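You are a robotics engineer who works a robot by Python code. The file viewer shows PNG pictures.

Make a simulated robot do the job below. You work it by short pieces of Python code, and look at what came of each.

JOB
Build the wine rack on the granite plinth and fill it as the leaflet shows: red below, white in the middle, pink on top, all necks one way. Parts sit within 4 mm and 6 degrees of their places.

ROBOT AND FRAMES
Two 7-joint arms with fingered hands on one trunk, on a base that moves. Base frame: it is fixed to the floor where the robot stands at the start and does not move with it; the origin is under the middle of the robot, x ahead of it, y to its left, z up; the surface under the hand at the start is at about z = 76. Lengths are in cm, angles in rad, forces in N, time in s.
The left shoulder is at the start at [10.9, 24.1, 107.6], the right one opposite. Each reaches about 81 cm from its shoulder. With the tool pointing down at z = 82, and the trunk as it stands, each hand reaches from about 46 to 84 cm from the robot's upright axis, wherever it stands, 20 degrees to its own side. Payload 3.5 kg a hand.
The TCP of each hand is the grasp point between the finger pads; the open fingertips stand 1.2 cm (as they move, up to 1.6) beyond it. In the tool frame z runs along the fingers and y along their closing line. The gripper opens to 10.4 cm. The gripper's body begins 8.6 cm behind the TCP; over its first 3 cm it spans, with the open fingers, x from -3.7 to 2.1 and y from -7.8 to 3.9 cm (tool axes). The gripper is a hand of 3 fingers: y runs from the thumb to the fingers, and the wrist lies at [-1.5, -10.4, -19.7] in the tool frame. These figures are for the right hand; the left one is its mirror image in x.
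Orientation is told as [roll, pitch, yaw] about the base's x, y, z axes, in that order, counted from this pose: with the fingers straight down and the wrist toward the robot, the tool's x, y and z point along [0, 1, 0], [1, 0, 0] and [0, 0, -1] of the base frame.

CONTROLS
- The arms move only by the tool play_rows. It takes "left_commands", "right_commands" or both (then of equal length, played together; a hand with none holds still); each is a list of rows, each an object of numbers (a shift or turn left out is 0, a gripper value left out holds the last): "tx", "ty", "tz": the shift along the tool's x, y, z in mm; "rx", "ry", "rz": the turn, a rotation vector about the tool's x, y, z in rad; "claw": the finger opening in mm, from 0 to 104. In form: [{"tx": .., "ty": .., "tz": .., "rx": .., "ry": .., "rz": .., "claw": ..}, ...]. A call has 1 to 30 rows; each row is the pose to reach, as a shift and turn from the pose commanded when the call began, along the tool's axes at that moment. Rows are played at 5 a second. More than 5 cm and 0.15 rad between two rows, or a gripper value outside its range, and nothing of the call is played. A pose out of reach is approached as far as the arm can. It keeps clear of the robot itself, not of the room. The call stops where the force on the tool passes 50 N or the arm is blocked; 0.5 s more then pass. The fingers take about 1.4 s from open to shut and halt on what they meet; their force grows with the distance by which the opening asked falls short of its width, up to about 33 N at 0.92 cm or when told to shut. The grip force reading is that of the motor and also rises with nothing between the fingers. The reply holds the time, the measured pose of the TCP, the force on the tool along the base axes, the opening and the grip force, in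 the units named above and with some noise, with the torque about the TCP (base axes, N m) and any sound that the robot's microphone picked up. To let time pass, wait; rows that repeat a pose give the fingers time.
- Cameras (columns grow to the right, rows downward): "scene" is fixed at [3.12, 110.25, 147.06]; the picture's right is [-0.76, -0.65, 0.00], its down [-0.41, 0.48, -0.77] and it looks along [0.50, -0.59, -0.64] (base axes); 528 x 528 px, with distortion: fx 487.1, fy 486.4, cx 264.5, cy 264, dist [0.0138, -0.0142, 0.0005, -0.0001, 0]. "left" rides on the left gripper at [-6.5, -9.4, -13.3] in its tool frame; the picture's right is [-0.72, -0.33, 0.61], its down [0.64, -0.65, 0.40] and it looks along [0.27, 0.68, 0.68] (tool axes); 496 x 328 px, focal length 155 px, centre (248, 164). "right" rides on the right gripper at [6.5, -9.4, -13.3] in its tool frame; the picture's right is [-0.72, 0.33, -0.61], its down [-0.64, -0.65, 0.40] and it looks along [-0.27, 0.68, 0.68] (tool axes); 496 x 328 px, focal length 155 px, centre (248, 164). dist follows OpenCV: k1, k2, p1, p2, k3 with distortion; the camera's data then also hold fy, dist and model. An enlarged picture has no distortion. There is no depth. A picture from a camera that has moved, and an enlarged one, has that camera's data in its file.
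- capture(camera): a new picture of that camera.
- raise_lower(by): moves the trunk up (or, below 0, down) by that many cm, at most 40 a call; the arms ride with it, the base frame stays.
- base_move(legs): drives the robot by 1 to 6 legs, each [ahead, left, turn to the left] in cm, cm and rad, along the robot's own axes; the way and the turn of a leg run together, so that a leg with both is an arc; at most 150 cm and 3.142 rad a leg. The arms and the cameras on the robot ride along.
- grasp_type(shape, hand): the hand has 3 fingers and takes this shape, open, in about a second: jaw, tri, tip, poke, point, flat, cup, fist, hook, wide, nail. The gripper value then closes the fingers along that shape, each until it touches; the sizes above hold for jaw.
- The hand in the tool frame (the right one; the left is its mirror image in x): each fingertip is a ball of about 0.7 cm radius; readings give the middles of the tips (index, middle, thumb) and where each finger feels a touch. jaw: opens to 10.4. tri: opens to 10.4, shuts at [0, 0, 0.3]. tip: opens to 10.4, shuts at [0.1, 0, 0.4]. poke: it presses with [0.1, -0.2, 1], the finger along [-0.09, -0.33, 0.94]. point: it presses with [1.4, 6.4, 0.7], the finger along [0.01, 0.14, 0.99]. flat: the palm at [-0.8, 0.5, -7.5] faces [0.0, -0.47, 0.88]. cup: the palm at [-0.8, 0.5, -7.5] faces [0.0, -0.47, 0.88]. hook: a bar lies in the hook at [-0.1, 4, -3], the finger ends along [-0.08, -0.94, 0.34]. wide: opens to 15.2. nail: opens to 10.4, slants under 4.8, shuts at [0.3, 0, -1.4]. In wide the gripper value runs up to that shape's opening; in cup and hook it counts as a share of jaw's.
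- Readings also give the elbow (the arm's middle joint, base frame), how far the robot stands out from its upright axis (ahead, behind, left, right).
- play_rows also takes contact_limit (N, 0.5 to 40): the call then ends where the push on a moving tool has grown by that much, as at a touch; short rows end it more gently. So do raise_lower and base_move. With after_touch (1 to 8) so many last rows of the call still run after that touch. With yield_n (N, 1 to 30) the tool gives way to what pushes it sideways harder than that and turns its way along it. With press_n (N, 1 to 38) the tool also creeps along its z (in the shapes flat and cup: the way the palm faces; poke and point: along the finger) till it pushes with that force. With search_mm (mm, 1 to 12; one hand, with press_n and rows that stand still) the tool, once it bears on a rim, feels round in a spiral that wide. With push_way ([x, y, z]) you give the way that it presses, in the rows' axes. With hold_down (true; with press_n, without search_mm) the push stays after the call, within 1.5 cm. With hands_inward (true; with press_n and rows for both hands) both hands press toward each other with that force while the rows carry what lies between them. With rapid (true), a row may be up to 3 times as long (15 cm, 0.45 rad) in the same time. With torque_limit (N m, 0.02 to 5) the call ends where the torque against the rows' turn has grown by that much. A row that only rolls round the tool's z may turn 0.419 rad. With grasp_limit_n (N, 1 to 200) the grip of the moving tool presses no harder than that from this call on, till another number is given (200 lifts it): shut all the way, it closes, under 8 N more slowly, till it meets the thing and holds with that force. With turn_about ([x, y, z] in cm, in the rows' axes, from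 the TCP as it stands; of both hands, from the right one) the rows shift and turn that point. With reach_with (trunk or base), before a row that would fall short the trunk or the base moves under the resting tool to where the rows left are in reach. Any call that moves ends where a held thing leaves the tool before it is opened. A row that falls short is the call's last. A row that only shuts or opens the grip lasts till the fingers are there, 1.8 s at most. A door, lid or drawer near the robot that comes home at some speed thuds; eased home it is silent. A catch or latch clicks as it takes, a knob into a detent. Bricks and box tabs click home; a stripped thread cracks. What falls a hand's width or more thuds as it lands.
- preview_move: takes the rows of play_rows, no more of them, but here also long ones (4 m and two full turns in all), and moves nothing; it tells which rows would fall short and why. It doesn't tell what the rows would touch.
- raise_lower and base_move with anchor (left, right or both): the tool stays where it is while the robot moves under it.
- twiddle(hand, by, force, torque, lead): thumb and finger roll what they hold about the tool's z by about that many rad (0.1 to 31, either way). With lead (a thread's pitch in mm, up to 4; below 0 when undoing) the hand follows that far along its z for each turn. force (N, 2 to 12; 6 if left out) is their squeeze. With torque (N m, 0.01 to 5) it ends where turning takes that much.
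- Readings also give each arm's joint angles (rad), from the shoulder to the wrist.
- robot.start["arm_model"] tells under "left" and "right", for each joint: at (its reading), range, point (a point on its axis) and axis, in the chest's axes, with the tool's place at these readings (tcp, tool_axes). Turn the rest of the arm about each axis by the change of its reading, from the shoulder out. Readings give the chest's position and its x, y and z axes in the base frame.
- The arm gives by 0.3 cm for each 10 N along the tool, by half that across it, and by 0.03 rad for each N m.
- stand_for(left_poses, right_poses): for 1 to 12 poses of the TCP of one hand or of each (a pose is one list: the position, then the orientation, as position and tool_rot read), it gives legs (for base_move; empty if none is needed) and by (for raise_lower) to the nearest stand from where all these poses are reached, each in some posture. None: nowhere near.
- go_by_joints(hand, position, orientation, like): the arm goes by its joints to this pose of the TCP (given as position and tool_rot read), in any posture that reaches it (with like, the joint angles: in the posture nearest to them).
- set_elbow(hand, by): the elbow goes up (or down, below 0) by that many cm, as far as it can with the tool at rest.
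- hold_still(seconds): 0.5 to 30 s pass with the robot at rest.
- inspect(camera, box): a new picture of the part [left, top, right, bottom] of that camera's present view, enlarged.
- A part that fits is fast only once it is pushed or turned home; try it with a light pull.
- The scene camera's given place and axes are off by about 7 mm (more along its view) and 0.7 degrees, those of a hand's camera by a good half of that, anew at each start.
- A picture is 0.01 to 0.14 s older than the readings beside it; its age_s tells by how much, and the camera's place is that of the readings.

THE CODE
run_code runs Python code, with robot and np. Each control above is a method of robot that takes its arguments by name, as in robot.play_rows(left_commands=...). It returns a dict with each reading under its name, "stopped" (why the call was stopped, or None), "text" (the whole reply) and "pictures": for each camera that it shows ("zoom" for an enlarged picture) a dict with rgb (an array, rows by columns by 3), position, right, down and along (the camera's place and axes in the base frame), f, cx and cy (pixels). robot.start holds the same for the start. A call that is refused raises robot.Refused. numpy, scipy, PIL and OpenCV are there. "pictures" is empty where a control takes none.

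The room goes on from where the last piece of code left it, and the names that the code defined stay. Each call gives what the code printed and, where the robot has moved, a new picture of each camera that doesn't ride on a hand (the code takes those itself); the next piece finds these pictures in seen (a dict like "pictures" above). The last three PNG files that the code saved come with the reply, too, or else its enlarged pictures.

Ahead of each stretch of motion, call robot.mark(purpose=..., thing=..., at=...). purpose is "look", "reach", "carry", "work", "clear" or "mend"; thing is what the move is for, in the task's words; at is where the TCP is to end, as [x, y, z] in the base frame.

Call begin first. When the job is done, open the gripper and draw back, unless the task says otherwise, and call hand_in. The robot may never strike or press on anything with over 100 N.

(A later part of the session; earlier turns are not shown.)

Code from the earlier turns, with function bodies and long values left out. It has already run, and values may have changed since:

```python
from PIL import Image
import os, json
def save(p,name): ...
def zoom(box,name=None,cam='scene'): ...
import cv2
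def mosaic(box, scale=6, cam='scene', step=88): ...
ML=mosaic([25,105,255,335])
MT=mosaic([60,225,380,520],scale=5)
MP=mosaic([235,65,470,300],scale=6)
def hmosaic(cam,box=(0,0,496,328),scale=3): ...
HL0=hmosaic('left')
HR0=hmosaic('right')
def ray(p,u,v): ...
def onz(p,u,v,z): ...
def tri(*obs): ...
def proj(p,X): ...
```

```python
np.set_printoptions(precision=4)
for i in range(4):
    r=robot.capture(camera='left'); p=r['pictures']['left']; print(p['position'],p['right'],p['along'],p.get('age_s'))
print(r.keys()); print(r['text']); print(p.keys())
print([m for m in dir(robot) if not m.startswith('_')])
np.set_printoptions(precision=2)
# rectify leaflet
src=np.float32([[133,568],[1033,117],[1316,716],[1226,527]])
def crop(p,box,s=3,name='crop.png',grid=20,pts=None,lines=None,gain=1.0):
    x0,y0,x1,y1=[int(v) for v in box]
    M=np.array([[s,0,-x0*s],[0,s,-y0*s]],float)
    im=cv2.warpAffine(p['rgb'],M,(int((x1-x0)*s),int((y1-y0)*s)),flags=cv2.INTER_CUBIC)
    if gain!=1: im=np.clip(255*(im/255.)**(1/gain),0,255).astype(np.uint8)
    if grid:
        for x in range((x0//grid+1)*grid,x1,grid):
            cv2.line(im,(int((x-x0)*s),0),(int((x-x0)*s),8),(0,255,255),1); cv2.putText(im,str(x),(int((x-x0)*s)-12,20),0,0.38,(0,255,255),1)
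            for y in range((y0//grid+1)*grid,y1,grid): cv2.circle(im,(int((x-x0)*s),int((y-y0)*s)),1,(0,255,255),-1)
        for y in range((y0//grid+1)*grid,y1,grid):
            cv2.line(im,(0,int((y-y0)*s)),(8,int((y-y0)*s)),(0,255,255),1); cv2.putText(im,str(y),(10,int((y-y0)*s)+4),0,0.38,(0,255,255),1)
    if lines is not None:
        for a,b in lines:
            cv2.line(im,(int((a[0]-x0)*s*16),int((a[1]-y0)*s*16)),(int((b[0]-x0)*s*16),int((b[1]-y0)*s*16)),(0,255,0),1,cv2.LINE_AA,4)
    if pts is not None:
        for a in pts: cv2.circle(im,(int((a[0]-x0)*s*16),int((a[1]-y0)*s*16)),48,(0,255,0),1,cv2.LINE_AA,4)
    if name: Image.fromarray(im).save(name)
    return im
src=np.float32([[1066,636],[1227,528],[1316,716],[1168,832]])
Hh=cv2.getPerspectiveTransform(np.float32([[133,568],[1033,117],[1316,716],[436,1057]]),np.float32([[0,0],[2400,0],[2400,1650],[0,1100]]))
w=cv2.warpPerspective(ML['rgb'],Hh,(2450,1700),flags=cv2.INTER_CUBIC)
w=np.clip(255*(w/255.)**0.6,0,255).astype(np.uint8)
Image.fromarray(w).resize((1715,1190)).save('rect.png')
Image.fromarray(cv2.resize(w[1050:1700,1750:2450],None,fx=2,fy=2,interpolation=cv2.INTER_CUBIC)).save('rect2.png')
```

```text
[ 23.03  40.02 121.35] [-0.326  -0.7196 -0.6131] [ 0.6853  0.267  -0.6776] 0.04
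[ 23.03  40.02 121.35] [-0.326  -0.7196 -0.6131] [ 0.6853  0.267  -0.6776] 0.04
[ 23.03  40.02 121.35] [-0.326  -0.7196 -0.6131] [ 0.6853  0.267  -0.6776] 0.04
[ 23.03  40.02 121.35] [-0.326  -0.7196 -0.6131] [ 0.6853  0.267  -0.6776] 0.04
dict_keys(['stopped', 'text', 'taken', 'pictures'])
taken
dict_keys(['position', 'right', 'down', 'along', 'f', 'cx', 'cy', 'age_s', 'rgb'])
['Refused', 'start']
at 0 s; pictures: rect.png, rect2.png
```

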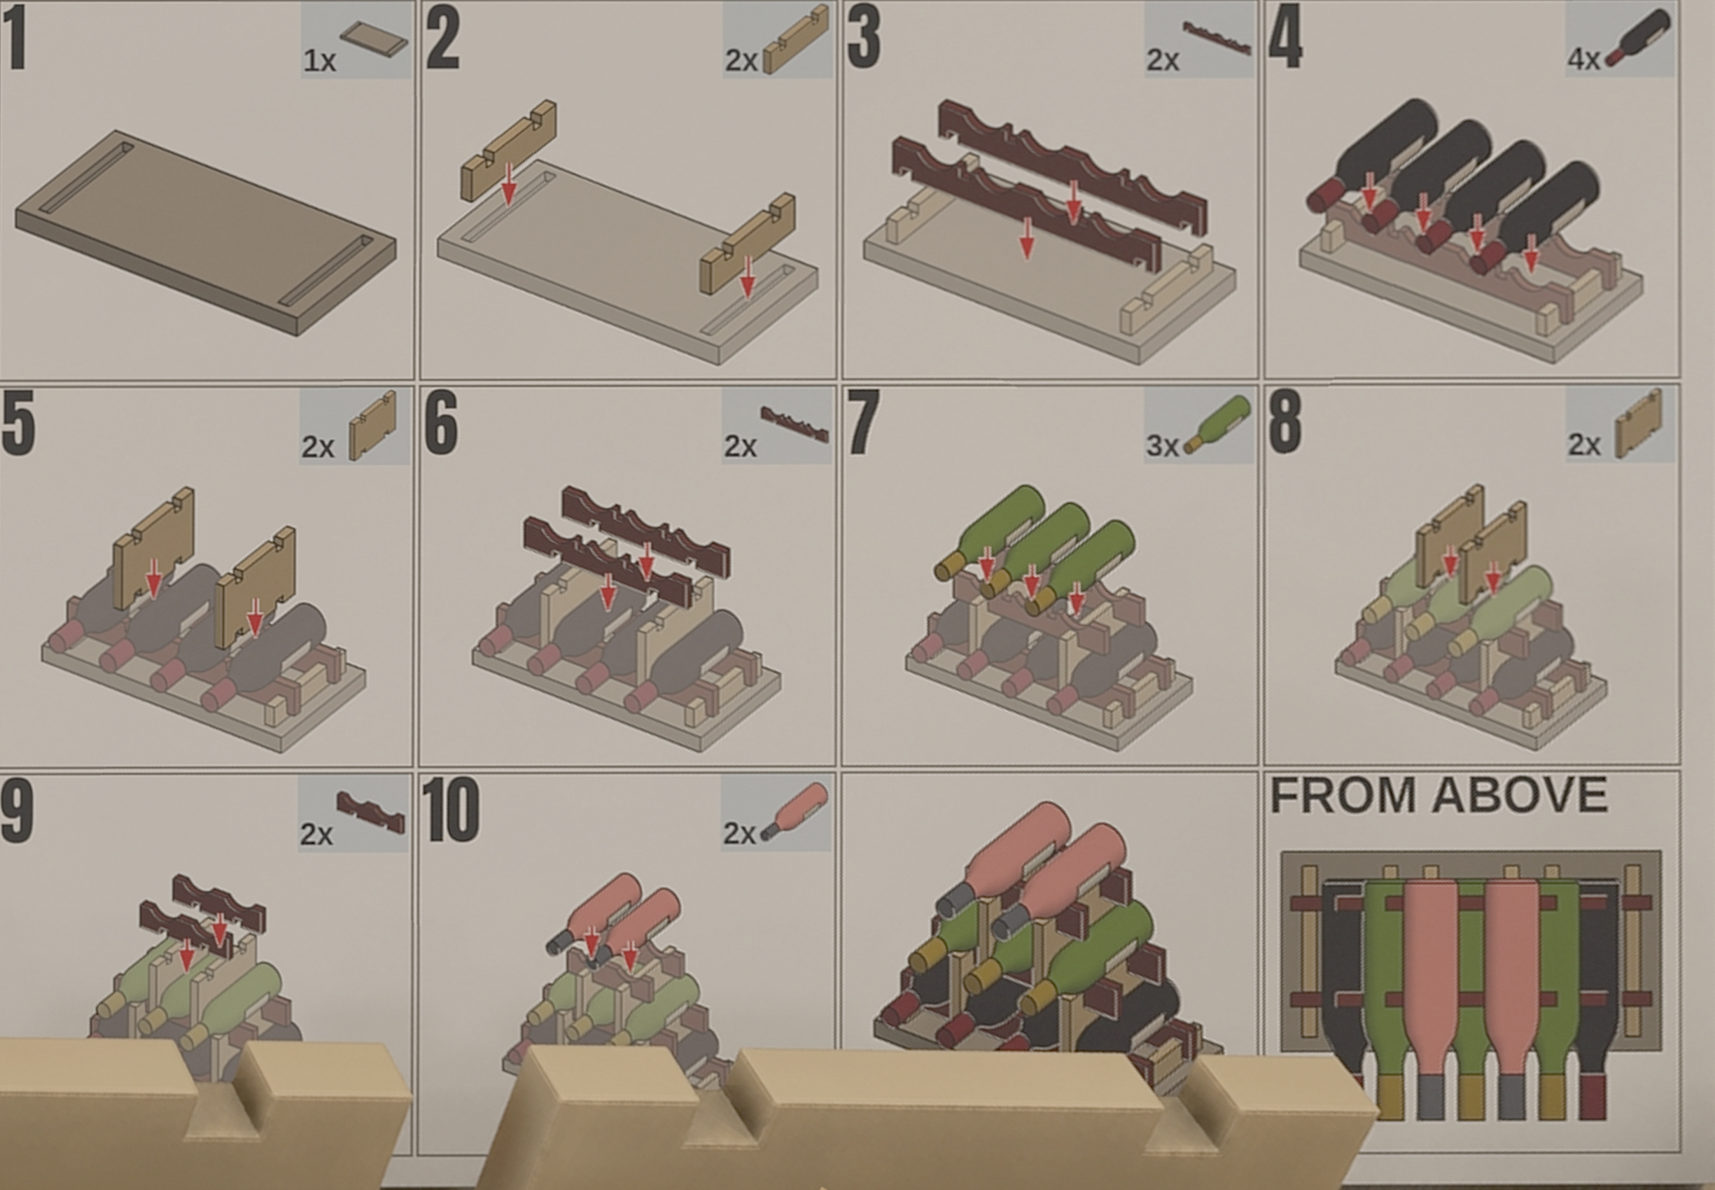

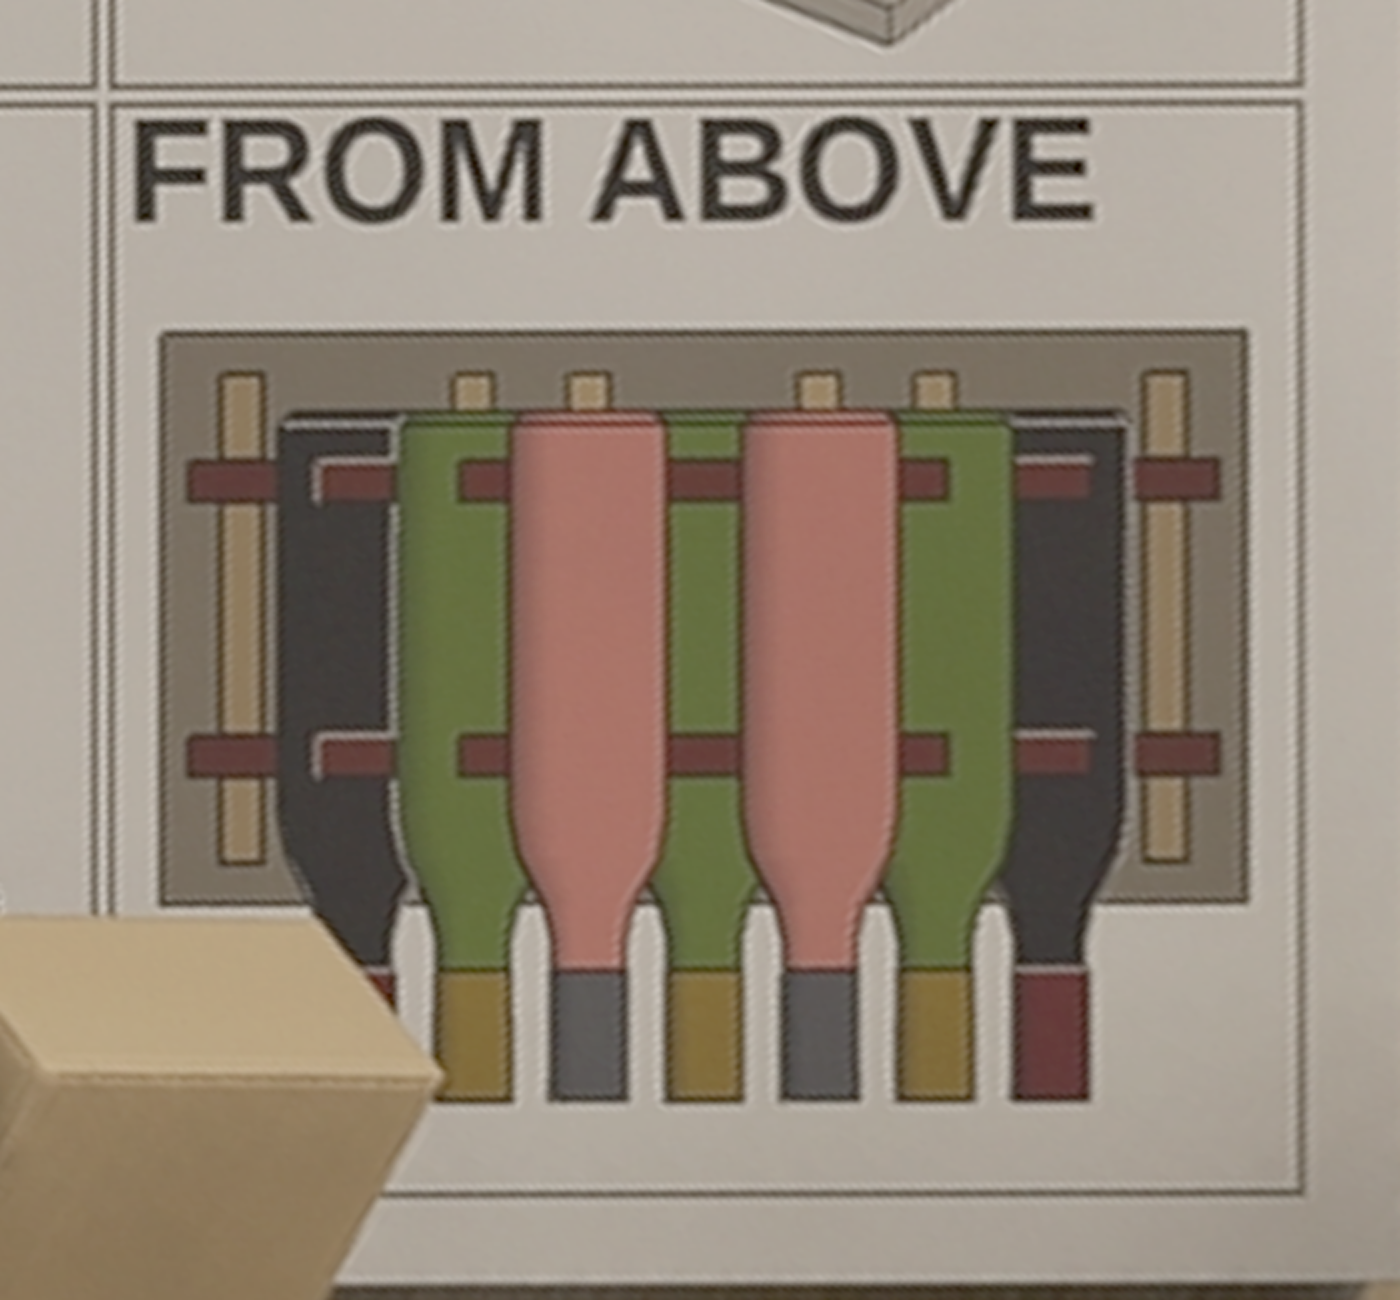

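```python
picks=dict(
F1=[(825,1226),(862,1257),(1166,828),(1201,851),(866,1326)],
F2=[(1217,763),(1254,786),(1470,472),(1501,490),(1246,858)],
L1=[(692,1150),(722,1175),(1367,411),(1397,428),(733,1240)],
L2=[(575,1060),(605,1083),(1265,359),(1293,374),(617,1150)],
M1=[(577,872),(607,893),(1097,376),(1124,392),(616,960)],
M2=[(475,795),(502,815),(1001,326),(1028,341),(515,885)],
S1=[(266,820),(294,840),(652,497),(677,513),(310,905)],
S2=[(689,461),(714,480),(982,219),(1006,234),(720,548)],
U1=[(146,627),(174,649),(531,340),(557,357),(227,830)],
U2=[(57,562),(82,582),(444,289),(467,303),(137,760)],
U3=[(591,294),(616,312),(884,77),(909,91),(640,488)],
U4=[(503,243),(525,260),(800,37),(822,50),None])
for k,v in picks.items():
    if v[4]:
        b=onz(MT,*v[4],76.4); o,d=ray(MT,*v[1]); t=(b[:2]-o[:2])@d[:2]/(d[:2]@d[:2]); z=(o+t*d)[2]
    P=np.array([onz(MT,*q,z) for q in v[:4]])
    print(k,'ztop %.2f'%z,'c',P.mean(0),'len %.2f th %.2f'%(np.linalg.norm(P[0]+P[1]-P[2]-P[3])/2,np.linalg.norm(P[0]-P[1]+P[2]-P[3])/2),'ang %.3f'%np.arctan2(*(P[0]+P[1]-P[2]-P[3])[:2]))
crop(MT,(640,780,1240,1380),s=2.4,name='c1.png',grid=50,gain=1.5)
crop(MT,(130,320,730,920),s=2.4,name='c2.png',grid=50,gain=1.5);
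```

```text
F1 ztop 80.45 c [29.78 78.89 80.45] len 17.01 th 1.42 ang -0.056
F2 ztop 80.40 c [30.99 58.7  80.4 ] len 17.01 th 1.45 ang -0.054
L1 ztop 80.19 c [35.22 68.98 80.19] len 38.42 th 1.32 ang -0.060
L2 ztop 80.21 c [40.   69.21 80.21] len 38.50 th 1.31 ang -0.060
M1 ztop 80.11 c [44.78 69.46 80.11] len 28.89 th 1.36 ang -0.063
M2 ztop 80.26 c [49.52 69.77 80.26] len 28.79 th 1.36 ang -0.060
S1 ztop 79.95 c [53.87 80.   79.95] len 18.28 th 1.34 ang -0.060
S2 ztop 80.17 c [54.99 59.84 80.17] len 18.09 th 1.44 ang -0.054
U1 ztop 85.86 c [58.53 80.41 85.86] len 17.18 th 1.45 ang -0.060
U2 ztop 85.67 c [63.44 80.6  85.67] len 17.29 th 1.35 ang -0.061
U3 ztop 85.84 c [59.74 60.12 85.84] len 17.23 th 1.47 ang -0.055
U4 ztop 85.84 c [64.53 60.37 85.84] len 17.21 th 1.40 ang -0.050
at 0 s; pictures: c1.png, c2.png
```

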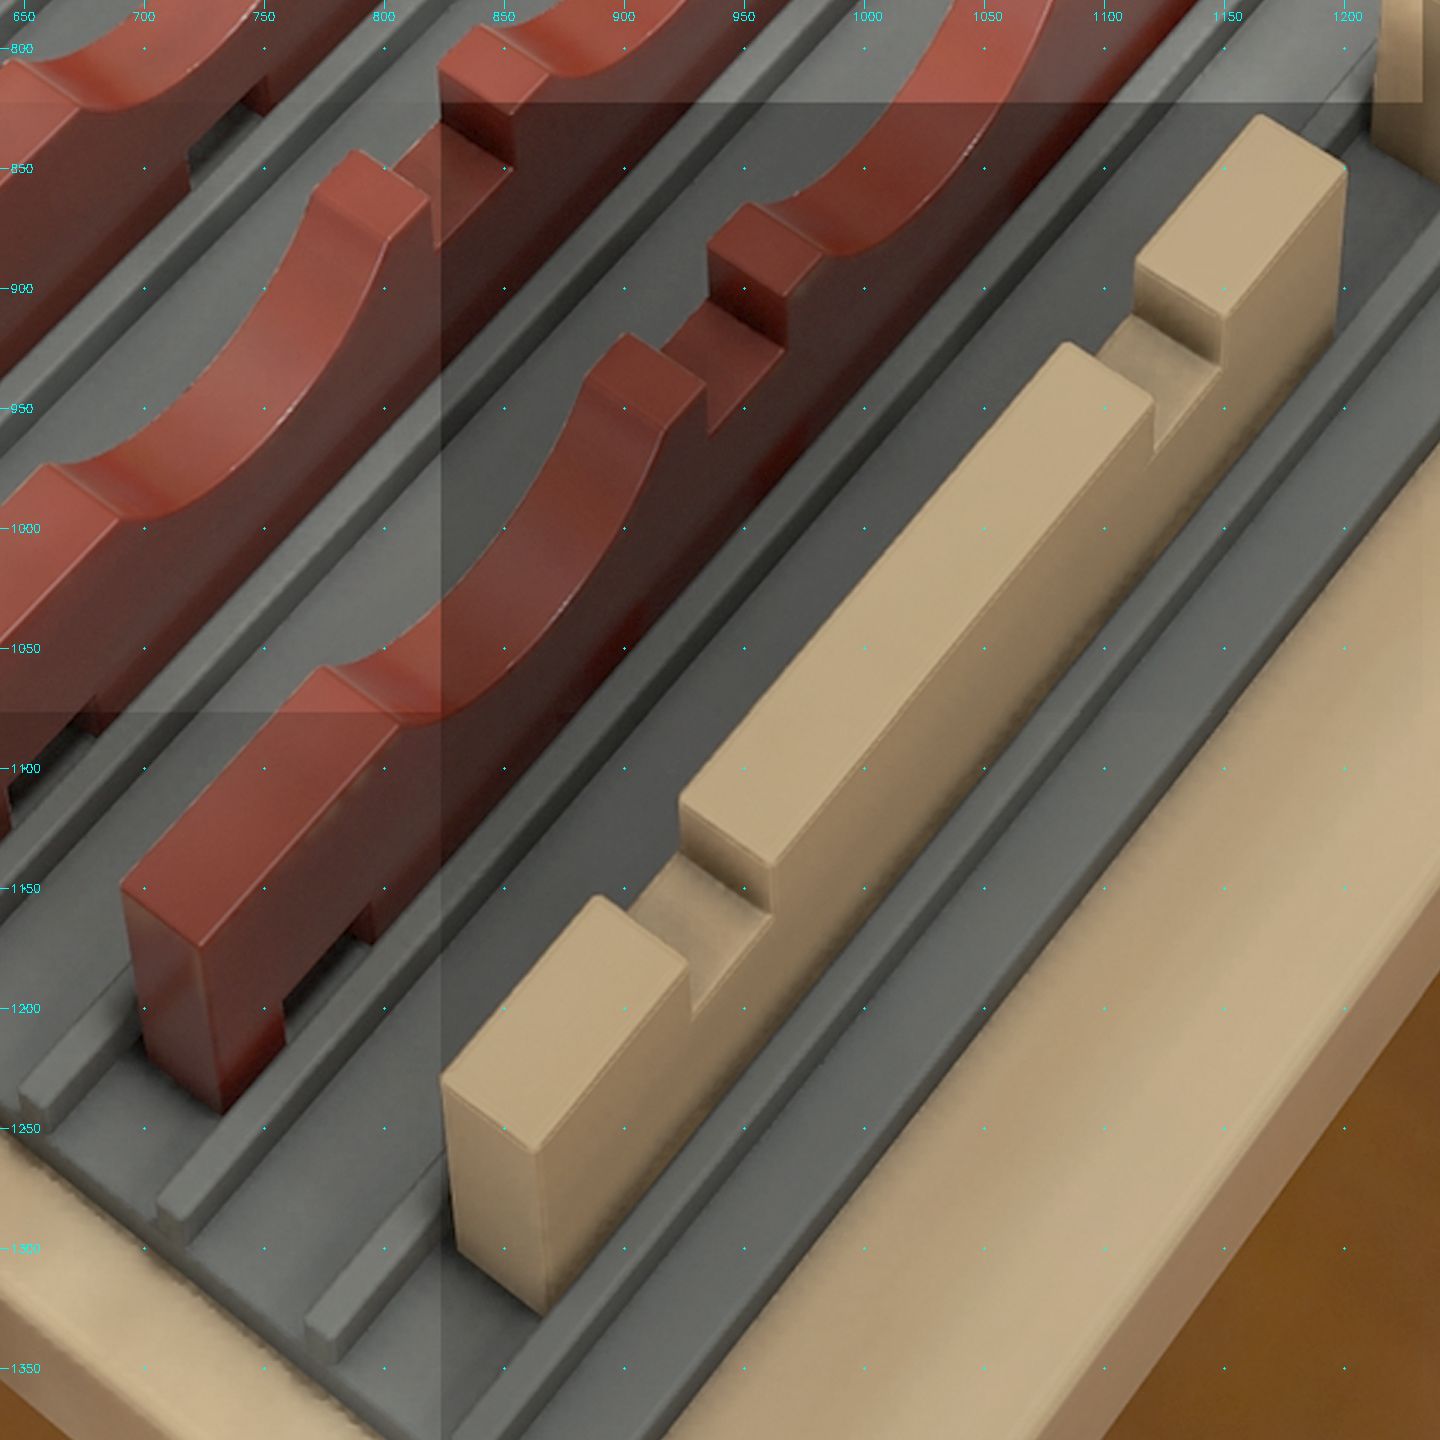

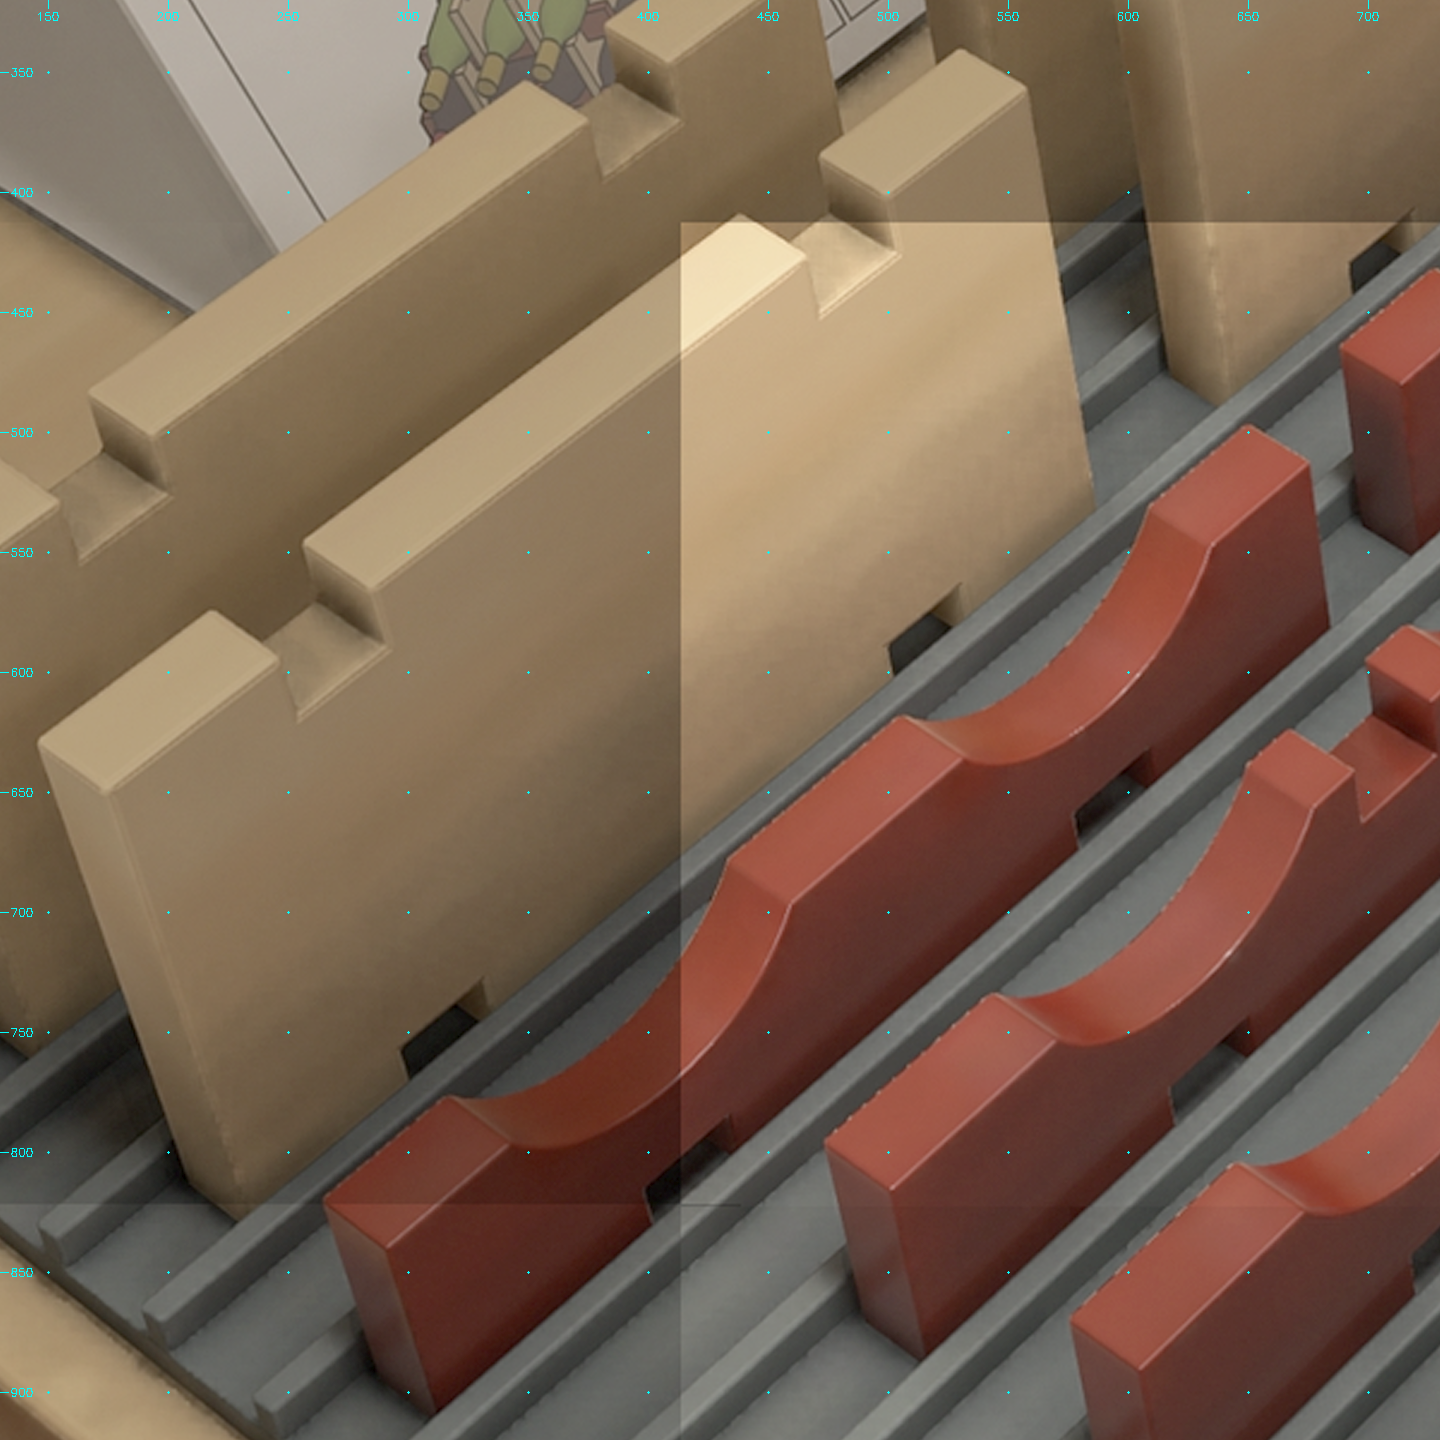

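```python
import time
print(os.cpu_count())
lib=r'''
from scipy.spatial.transform import Rotation as Rot
from scipy.ndimage import map_coordinates
def Rrpy(r,p,y):
    cr,sr,cp,sp,cy,sy=np.cos(r),np.sin(r),np.cos(p),np.sin(p),np.cos(y),np.sin(y)
    return np.array([[cy*cp,cy*sp*sr-sy*cr,cy*sp*cr+sy*sr],[sy*cp,sy*sp*sr+cy*cr,sy*sp*cr-cy*sr],[-sp,cp*sr,cp*cr]])
def Rv(v): return cv2.Rodrigues(np.asarray(v,float))[0]
def vR(R): return Rot.from_matrix(R).as_rotvec()
R0=np.array([[0,1,0],[1,0,0],[0,0,-1.]]).T
def toolR(rpy): return Rrpy(*rpy)@R0
def rpyof(R): return Rot.from_matrix(R@R0.T).as_euler('xyz')
def mos(cam,box=None,scale=3):
    ref=robot.capture(camera=cam)['pictures'][cam]; H0,W0=ref['rgb'].shape[:2]
    x0,y0,x1,y1=[int(v) for v in (box if box is not None else (0,0,W0,H0))]
    x0=max(0,x0);y0=max(0,y0);x1=min(W0,x1);y1=min(H0,y1)
    W=int((x1-x0)*scale);H=int((y1-y0)*scale)
    F=ref['f']*scale; CX=(ref['cx']-x0)*scale; CY=(ref['cy']-y0)*scale
    big=cv2.warpAffine(ref['rgb'],np.array([[scale,0,-x0*scale+scale/2-.5],[0,scale,-y0*scale+scale/2-.5]],float),(W,H),borderMode=cv2.BORDER_REPLICATE)
    out=big.copy(); bb=cv2.blur(big,(15,15)).astype(np.float32)
    sw=int(W0/scale); sh=int(H0/scale)
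    nx=max(1,int(np.ceil((x1-x0-4)/(sw-4)))); ny=max(1,int(np.ceil((y1-y0-4)/(sh-4))))
    for j in range(ny):
        for i in range(nx):
            xx=int(x0+(i*(x1-x0-sw)/(nx-1) if nx>1 else 0)); yy=int(y0+(j*(y1-y0-sh)/(ny-1) if ny>1 else 0))
            xx=max(0,min(xx,W0-sw)); yy=max(0,min(yy,H0-sh))
            p=robot.inspect(camera=cam,box=[xx,yy,xx+sw,yy+sh])['pictures']['zoom']
            s=F/p['f']; M=np.array([[s,0,CX-s*(p['cx']-.5)],[0,s,CY-s*(p['cy']-.5)]])
            w=cv2.warpAffine(p['rgb'],M,(W,H),flags=cv2.INTER_CUBIC,borderMode=cv2.BORDER_REPLICATE)
            m=cv2.warpAffine(np.pad(np.ones((p['rgb'].shape[0]-2,p['rgb'].shape[1]-2),np.uint8),1),M,(W,H),flags=cv2.INTER_NEAREST)>0
            if m.sum()<100: continue
            g=bb[m].mean(0)/np.maximum(w[m].mean(0),1)
            out[m]=np.clip(w[m]*g,0,255).astype(np.uint8)
    return dict(rgb=out,position=np.array(p['position']),right=np.array(p['right']),down=np.array(p['down']),along=np.array(p['along']),f=F,cx=CX,cy=CY,cam=cam,scale=scale,box=(x0,y0,x1,y1))
PAR={};PRI={};OBJ={};VIEWS={}
def par(n,v,s): PAR[n]=float(v);PRI[n]=(float(v),float(s))
def camR(p):
    R=np.stack([p['right'],p['down'],p['along']],1); U,_,Vt=np.linalg.svd(R); return U@Vt
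def g6(P,n): return np.array([P[n+'.%d'%i] for i in range(6)])
def n6(n): return [n+'.%d'%i for i in range(6)]
def par6(n,v,s):
    for i in range(6): par(n+'.%d'%i,v[i],s[i])
def addview(name,p,objs,tools=None,w=1.0,mask=None):
    p['R']=camR(p); p['objs']=list(objs); p['tools']=tools or {}; p['w']=w; p['name']=name; p['mask']=mask
    p['blur']=cv2.GaussianBlur(p['rgb'],(0,0),0.9); p['meas']={}
    if p['cam']!='scene': par6('v'+name,[0]*6,[.03]*3+[.0008]*3)
    VIEWS[name]=p; return p
def vpose(p,P=None):
    P=P or PAR
    c=g6(P,'cam'+p['cam'])
    if p['cam']!='scene' and 'v'+p.get('name','')+'.0' in P: c=c+g6(P,'v'+p['name'])
    R=p['R'] if 'R' in p else camR(p)
    return p['position']+R@c[:3],R@Rv(c[3:])
def cal(p):
    o,R=vpose(p); q=dict(p); q.update(position=o,right=R[:,0],down=R[:,1],along=R[:,2]); return q
def addobj(name,kind,pose,sig,parent=None,zbase=(),Rb=None):
    OBJ[name]=dict(kind=kind,parent=parent,zbase=tuple(zbase),Rb=np.eye(3) if Rb is None else Rb); par6(name,pose,sig)
def opose(name,P=None,p=None):
    P=P or PAR; o=OBJ[name]; v=g6(P,name); t=v[:3].copy(); R=Rrpy(*v[3:])@o['Rb']
    for z in o['zbase']: t[2]+=(-P[z[1:]] if z[0]=='-' else P[z])
    if o['parent'] in ('left','right'):
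        if p is None: return t,R
        tp,Rp=p['tools'][o['parent']]
        if p['cam']==o['parent'] and 'v'+p['name']+'.0' in P:
            c=g6(P,'v'+p['name']); Rc=p['R']; D=Rc@Rv(c[3:])@Rc.T
            tp=p['position']+Rc@c[:3]+D@(tp-p['position']); Rp=D@Rp
        return tp+Rp@t,Rp@R
    if o['parent']:
        tp,Rp=opose(o['parent'],P,p); return tp+Rp@t,Rp@R
    return t,R
def odeps(name):
    o=OBJ[name]; d=n6(name)+[z.lstrip('-') for z in o['zbase']]
    if o['parent'] and o['parent'] not in ('left','right'): d+=odeps(o['parent'])
    return d
DIMS=dict(F=['Lb','hF','th','S','nw','nd'],U=['Lb','hU','th','S','nw','nd'],L=['LL','hR','th','P','nw','nd','cw','cd'],M=['LM','hR','th','P','nw','nd','cw','cd'],S=['LS','hR','th','P','nw','nd','cw','cd'],
  plinth=['Lp','Wp','hp','P','sl','sw'],tray=['Lt','Wt','tf'],B=['br','bh','cr','cl'])
def spec(k,P):
    p=P['P'];S=P['S']
    if k=='F': return P['Lb'],P['hF'],[-S,S],[],[]
    if k=='U': return P['Lb'],P['hU'],[-S,S],[-S,S],[]
    if k=='L': return P['LL'],P['hR'],[-p,p],[-2*p,2*p],[-1.5*p,-.5*p,.5*p,1.5*p]
    if k=='M': return P['LM'],P['hR'],[-p/2,p/2],[-p,p],[-p,0,p]
    if k=='S': return P['LS'],P['hR'],[],[-p/2,p/2],[-p/2,p/2]
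def profile(k,P):
    L,h,tn,bn,cr=spec(k,P); w=P['nw']/2; d=P['nd']
    pts=[(-L/2,0,1)]
    for c in bn: pts+=[(c-w,0,1),(c-w,d,1),(c+w,d,1),(c+w,0,1)]
    pts+=[(L/2,0,1),(L/2,h,1)]
    for c,t in sorted([(c,0) for c in tn]+[(c,1) for c in cr],reverse=True):
        if t==0: pts+=[(c+w,h,1),(c+w,h-d,1),(c-w,h-d,1),(c-w,h,1)]
        else:
            cw,cd=P['cw'],P['cd']; r=(cw*cw+cd*cd)/(2*cd); a=np.arcsin(min(1,cw/r))
            for i,b in enumerate(np.linspace(a,-a,9)): pts.append((c+r*np.sin(b),h-cd+r-r*np.cos(b),1 if i in(0,8) else 0))
    pts.append((-L/2,h,1)); return np.array(pts)
def rect(a,b,z,c=(0,0)):
    q=np.array([[-a,-b,z],[a,-b,z],[a,b,z],[-a,b,z]])+[c[0],c[1],0]; return [(q[i],q[(i+1)%4]) for i in range(4)]
def edges(k,P,oc):
    if k in 'FULMS':
        q=profile(k,P); n=len(q); t=P['th']/2
        A=np.stack([q[:,0],np.full(n,t),q[:,1]],1); B=A*[1,-1,1]; m=q[:,2]>0
        return np.concatenate([np.stack([A,np.roll(A,-1,0)],1),np.stack([B,np.roll(B,-1,0)],1),np.stack([A[m],B[m]],1)])
    if k=='plinth':
        a,b,h=P['Wp']/2,P['Lp']/2,P['hp']
        E=rect(a,b,h)+rect(a,b,0)+rect(P['sl']/2,P['sw']/2,h,(0,2*P['P']))+rect(P['sl']/2,P['sw']/2,h,(0,-2*P['P']))
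        E+=[(e[0],e[0]*[1,1,0]) for e in E[:4]]; return np.array(E)
    if k=='tray': return np.array(rect(P['Wt']/2,P['Lt']/2,P['tf'])+rect(P['Wt']/2,P['Lt']/2,0))
    if k=='B':
        E=[]; D=np.hypot(oc[0],oc[1]); a0=np.arctan2(oc[1],oc[0])
        for r,z0,z1 in ((P['br'],.8,13.6),(P['cr'],P['bh']-P['cl']+.1,P['bh']-.2)):
            b=np.arccos(min(1,r/max(D,1e-3)))
            for s in(-1,1): c,sn=r*np.cos(a0+s*b),r*np.sin(a0+s*b); E.append(((c,sn,z0),(c,sn,z1)))
        an=np.linspace(0,2*np.pi,25)
        for r,z in ((P['cr'],P['bh']),(P['cr'],P['bh']-P['cl'])):
            q=np.stack([r*np.cos(an),r*np.sin(an),0*an+z],1); E+=[(q[i],q[i+1]) for i in range(24)]
        return np.array(E,float)
def brad(z,P=None):
    P=P or PAR
    return np.interp(z,[-.01,0,14,15.6,18.2,P['bh']-P['cl'],P['bh'],P['bh']+.01],[0,P['br'],P['br'],P['br']*.88,P['cr'],P['cr'],P['cr'],0],0,0)
def occl(k,P,o,X,eps=.06):
    d=X-o; Ln=np.linalg.norm(d,axis=1); d=d/Ln[:,None]; Ln=Ln-.02
    if k in 'FULMS': L,h,tn,bn,cr=spec(k,P); lo=np.array([-L/2,-P['th']/2,0]);hi=np.array([L/2,P['th']/2,h])
    elif k=='plinth': hi=np.array([P['Wp']/2,P['Lp']/2,P['hp']]);lo=hi*[-1,-1,0]
    elif k=='tray': hi=np.array([P['Wt']/2,P['Lt']/2,P['tf']]);lo=hi*[-1,-1,0];eps=.03
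    else: hi=np.array([P['br'],P['br'],P['bh']]);lo=hi*[-1,-1,0]
    lo=lo+eps*.5;hi=hi-eps*.5
    dd=np.where(abs(d)<1e-9,1e-9,d); t1=(lo-o)/dd;t2=(hi-o)/dd
    ta=np.maximum(np.minimum(t1,t2).max(1),0); tb=np.minimum(np.maximum(t1,t2).min(1),Ln); hit=tb>ta
    if k in('plinth','tray') or not hit.any(): return hit
    i=np.where(hit)[0]; s=np.linspace(0,1,24 if k=='B' else 9)
    Q=o+d[i,None,:]*(ta[i,None]+(tb-ta)[i,None]*s)[...,None]
    if k=='B': ins=np.hypot(Q[...,0],Q[...,1])<brad(Q[...,2],P)-eps
    else:
        u,z=Q[...,0],Q[...,2]; ins=np.ones(u.shape,bool); w=P['nw']/2+eps/2; nd=P['nd']+eps/2
        for c in tn: ins&=~((abs(u-c)<w)&(z>h-nd))
        for c in bn: ins&=~((abs(u-c)<w)&(z<nd))
        r=(P['cw']**2+P['cd']**2)/(2*P['cd'])
        for c in cr: ins&=np.hypot(u-c,z-(h-P['cd']+r))>r+eps
    hit[i]=ins.any(1); return hit
def objpts(p,name,P,ei,tt):
    o,Rc=vpose(p,P); t,R=opose(name,P,p); E=edges(OBJ[name]['kind'],P,R.T@(o-t))
    X=(E[ei,0]*(1-tt[:,None])+E[ei,1]*tt[:,None])@R.T+t; C=(X-o)@Rc
    return X,np.stack([p['cx']+p['f']*C[:,0]/C[:,2],p['cy']+p['f']*C[:,1]/C[:,2]],1),C[:,2]
def samples(p,name,step=7):
    P=PAR;o,Rc=vpose(p); t,R=opose(name,P,p); k=OBJ[name]['kind']; E=edges(k,P,R.T@(o-t)); n=len(E); ar=np.arange(n)
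    _,a,za=objpts(p,name,P,ar,np.zeros(n)); _,b,zb=objpts(p,name,P,ar,np.ones(n))
    ei=[];tt=[]
    for i in range(n):
        if max(za[i],zb[i])<3: continue
        l=np.linalg.norm(a[i]-b[i]) if min(za[i],zb[i])>3 else 1500
        m=int(min(l/step,40))
        if k=='B' and i>=4: m=1 if l>2.5 else 0
        elif l<7: continue
        m=max(m,1 if l>2.5 else 0); ei+=[i]*m; tt+=list((np.arange(m)+1)/(m+1))
    ei=np.array(ei,int);tt=np.array(tt)
    if len(ei)==0: return ei,tt,np.zeros((0,2)),np.zeros((0,2))
    X,uv,z=objpts(p,name,P,ei,tt); _,uv2,_=objpts(p,name,P,ei,tt+1e-3); T=uv2-uv; T/=np.linalg.norm(T,axis=1)[:,None]+1e-12
    H,W=p['rgb'].shape[:2]; ok=(z>3)&(uv[:,0]>8)&(uv[:,0]<W-8)&(uv[:,1]>8)&(uv[:,1]<H-8)
    if k in 'FULMS' and OBJ[name]['parent']=='tray':   # ribs hide the lowest part
        Xl=(X-t)@R; ok&=(Xl[:,2]>.7)
    for nm in p['objs']:
        if not ok.any(): break
        t2,R2=opose(nm,P,p); i=np.where(ok)[0]; ok[i[occl(OBJ[nm]['kind'],P,R2.T@(o-t2),(X[i]-t2)@R2)]]=False
    if p.get('mask') is not None and ok.any():
        i=np.where(ok)[0]; ok[i[p['mask'][uv[i,1].astype(int),uv[i,0].astype(int)]>0]]=False
    return ei[ok],tt[ok],uv[ok],T[ok]
def measure(p,Rs=6,only=None):
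    for name in p['objs']:
        if only and name not in only: continue
        ei,tt,uv,T=samples(p,name); p['meas'].pop(name,None)
        if len(ei)<4: continue
        N=np.stack([-T[:,1],T[:,0]],1); s=np.arange(-Rs-1.5,Rs+1.51,.5); k=OBJ[name]['kind']
        tg=np.array([-2.,0,2]) if k!='plinth' else np.array([-6.,-3,0,3,6])
        Q=(uv[:,None,None,:]+N[:,None,None,:]*s[None,:,None,None]+T[:,None,None,:]*tg[None,None,:,None]).astype(np.float32)
        I=cv2.remap(p['blur'].astype(np.float32),Q[...,0].reshape(len(ei),-1),Q[...,1].reshape(len(ei),-1),cv2.INTER_LINEAR,borderMode=cv2.BORDER_REPLICATE).reshape(len(ei),len(s),len(tg),3).mean(2)
        G=np.linalg.norm(I[:,4:]-I[:,:-4],axis=2)/2; sc=s[2:-2]
        pk=(G[:,1:-1]>G[:,:-2])&(G[:,1:-1]>=G[:,2:]); Gs=np.where(pk,G[:,1:-1]*np.exp(-.5*(sc[1:-1]/(Rs*.7))**2),0)
        j=Gs.argmax(1)+1; r=np.arange(len(j)); g0,g1,g2=G[r,j-1],G[r,j],G[r,j+1]
        off=sc[j]+.5*.5*(g0-g2)/np.minimum(g0-2*g1+g2,-1e-6)
        ok=(Gs.max(1)>0)&(g1>3)
        cnt=np.bincount(ei[ok],minlength=ei.max()+1)[ei]
        w=np.minimum(1,g1/10)/np.sqrt(np.maximum(cnt,1)/4+.75)*(.5 if k in('B','tray') else 1)
        if ok.sum()>=4: p['meas'][name]=dict(ei=ei[ok],tt=tt[ok],q=(uv+N*off[:,None])[ok],N=N[ok],w=w[ok])
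PTS=[]  # (view, point function of P, deps, u, v, sigma)
def solve(views=None,free=None,it=4,sig=.8,c=1.5,pts=True,verbose=False):
    vs=[VIEWS[v] for v in (views or VIEWS)]; blocks=[]
    for p in vs:
        vd=n6('cam'+p['cam'])+(n6('v'+p['name']) if p['cam']!='scene' else [])
        for name,m in p['meas'].items():
            blocks.append((lambda P,p=p,name=name,m=m:((objpts(p,name,P,m['ei'],m['tt'])[1]-m['q'])*m['N']).sum(1),vd+odeps(name)+DIMS[OBJ[name]['kind']],m['w']*p['w']/sig,c))
    for vn,fn,deps,u,v,s in (PTS if pts else []):
        if views and vn not in views: continue
        p=VIEWS[vn]; vd=n6('cam'+p['cam'])+(n6('v'+p['name']) if p['cam']!='scene' else [])
        def f(P,p=p,fn=fn,u=u,v=v):
            o,R=vpose(p,P); C=(fn(P)-o)@R; return np.array([p['cx']+p['f']*C[0]/C[2]-u,p['cy']+p['f']*C[1]/C[2]-v])
        blocks.append((f,vd+deps,np.ones(2)/s,30*s))
    blocks+=EXTRA
    names=sorted({d for b in blocks for d in b[1] if PRI[d][1]>0 and (free is None or free(d))}); ix={n:i for i,n in enumerate(names)}
    for _ in range(it):
        A=np.diag([1/PRI[n][1]**2 for n in names]); g=np.array([(PAR[n]-PRI[n][0])/PRI[n][1]**2 for n in names])
        for f,deps,w,cc in blocks:
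            ds=[d for d in dict.fromkeys(deps) if d in ix]
            if not ds: continue
            r=f(PAR); J=np.zeros((len(r),len(ds)))
            for k,d in enumerate(ds):
                v=PAR[d];PAR[d]=v+1e-5;J[:,k]=(f(PAR)-r)/1e-5;PAR[d]=v
            W=w*w/(1+(r/cc)**2); I=[ix[d] for d in ds]
            A[np.ix_(I,I)]+=J.T@(J*W[:,None]); g[I]+=J.T@(W*r)
        dx=-np.linalg.solve(A,g)
        for n,d in zip(names,dx): PAR[n]+=d
    SD.update(dict(zip(names,np.sqrt(np.diag(np.linalg.inv(A))))))
    if verbose:
        for p in vs:
            rr=[((objpts(p,n,PAR,m['ei'],m['tt'])[1]-m['q'])*m['N']).sum(1) for n,m in p['meas'].items()]
            if rr: rr=np.concatenate(rr); print(p['name'],len(rr),'med %.2f'%np.median(abs(rr)),end='; ')
        print()
SD={};EXTRA=[]
def overlay(p,name='ov.png',box=None,s=1,objs=None,gain=1.3,grid=0):
    H,W=p['rgb'].shape[:2]; box=box or (0,0,W,H); im=crop(p,box,s,None,grid=grid,gain=gain)
    for n in objs or p['objs']:
        ei,tt,uv,T=samples(p,n,step=5)
        for a in uv: cv2.circle(im,(int((a[0]-int(box[0]))*s*16),int((a[1]-int(box[1]))*s*16)),12,(0,255,60),-1,cv2.LINE_AA,4)
    if name: Image.fromarray(im).save(name)
    return im
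'''
open('lib1.py','w').write(lib); exec(lib)
t=time.time()
S0=mos('scene',(50,60,480,528),5); print(time.time()-t)
HL0=mos('left',(180,0,496,328),4); HR0=mos('right',(0,0,400,328),4); print(time.time()-t)
save(S0,'s0_.jpg'); save(HL0,'hl0.png'); save(HR0,'hr0.png')
```

```text
2
31.185926914215088
51.19399833679199
at 0 s; pictures: hl0.png, hr0.png
```

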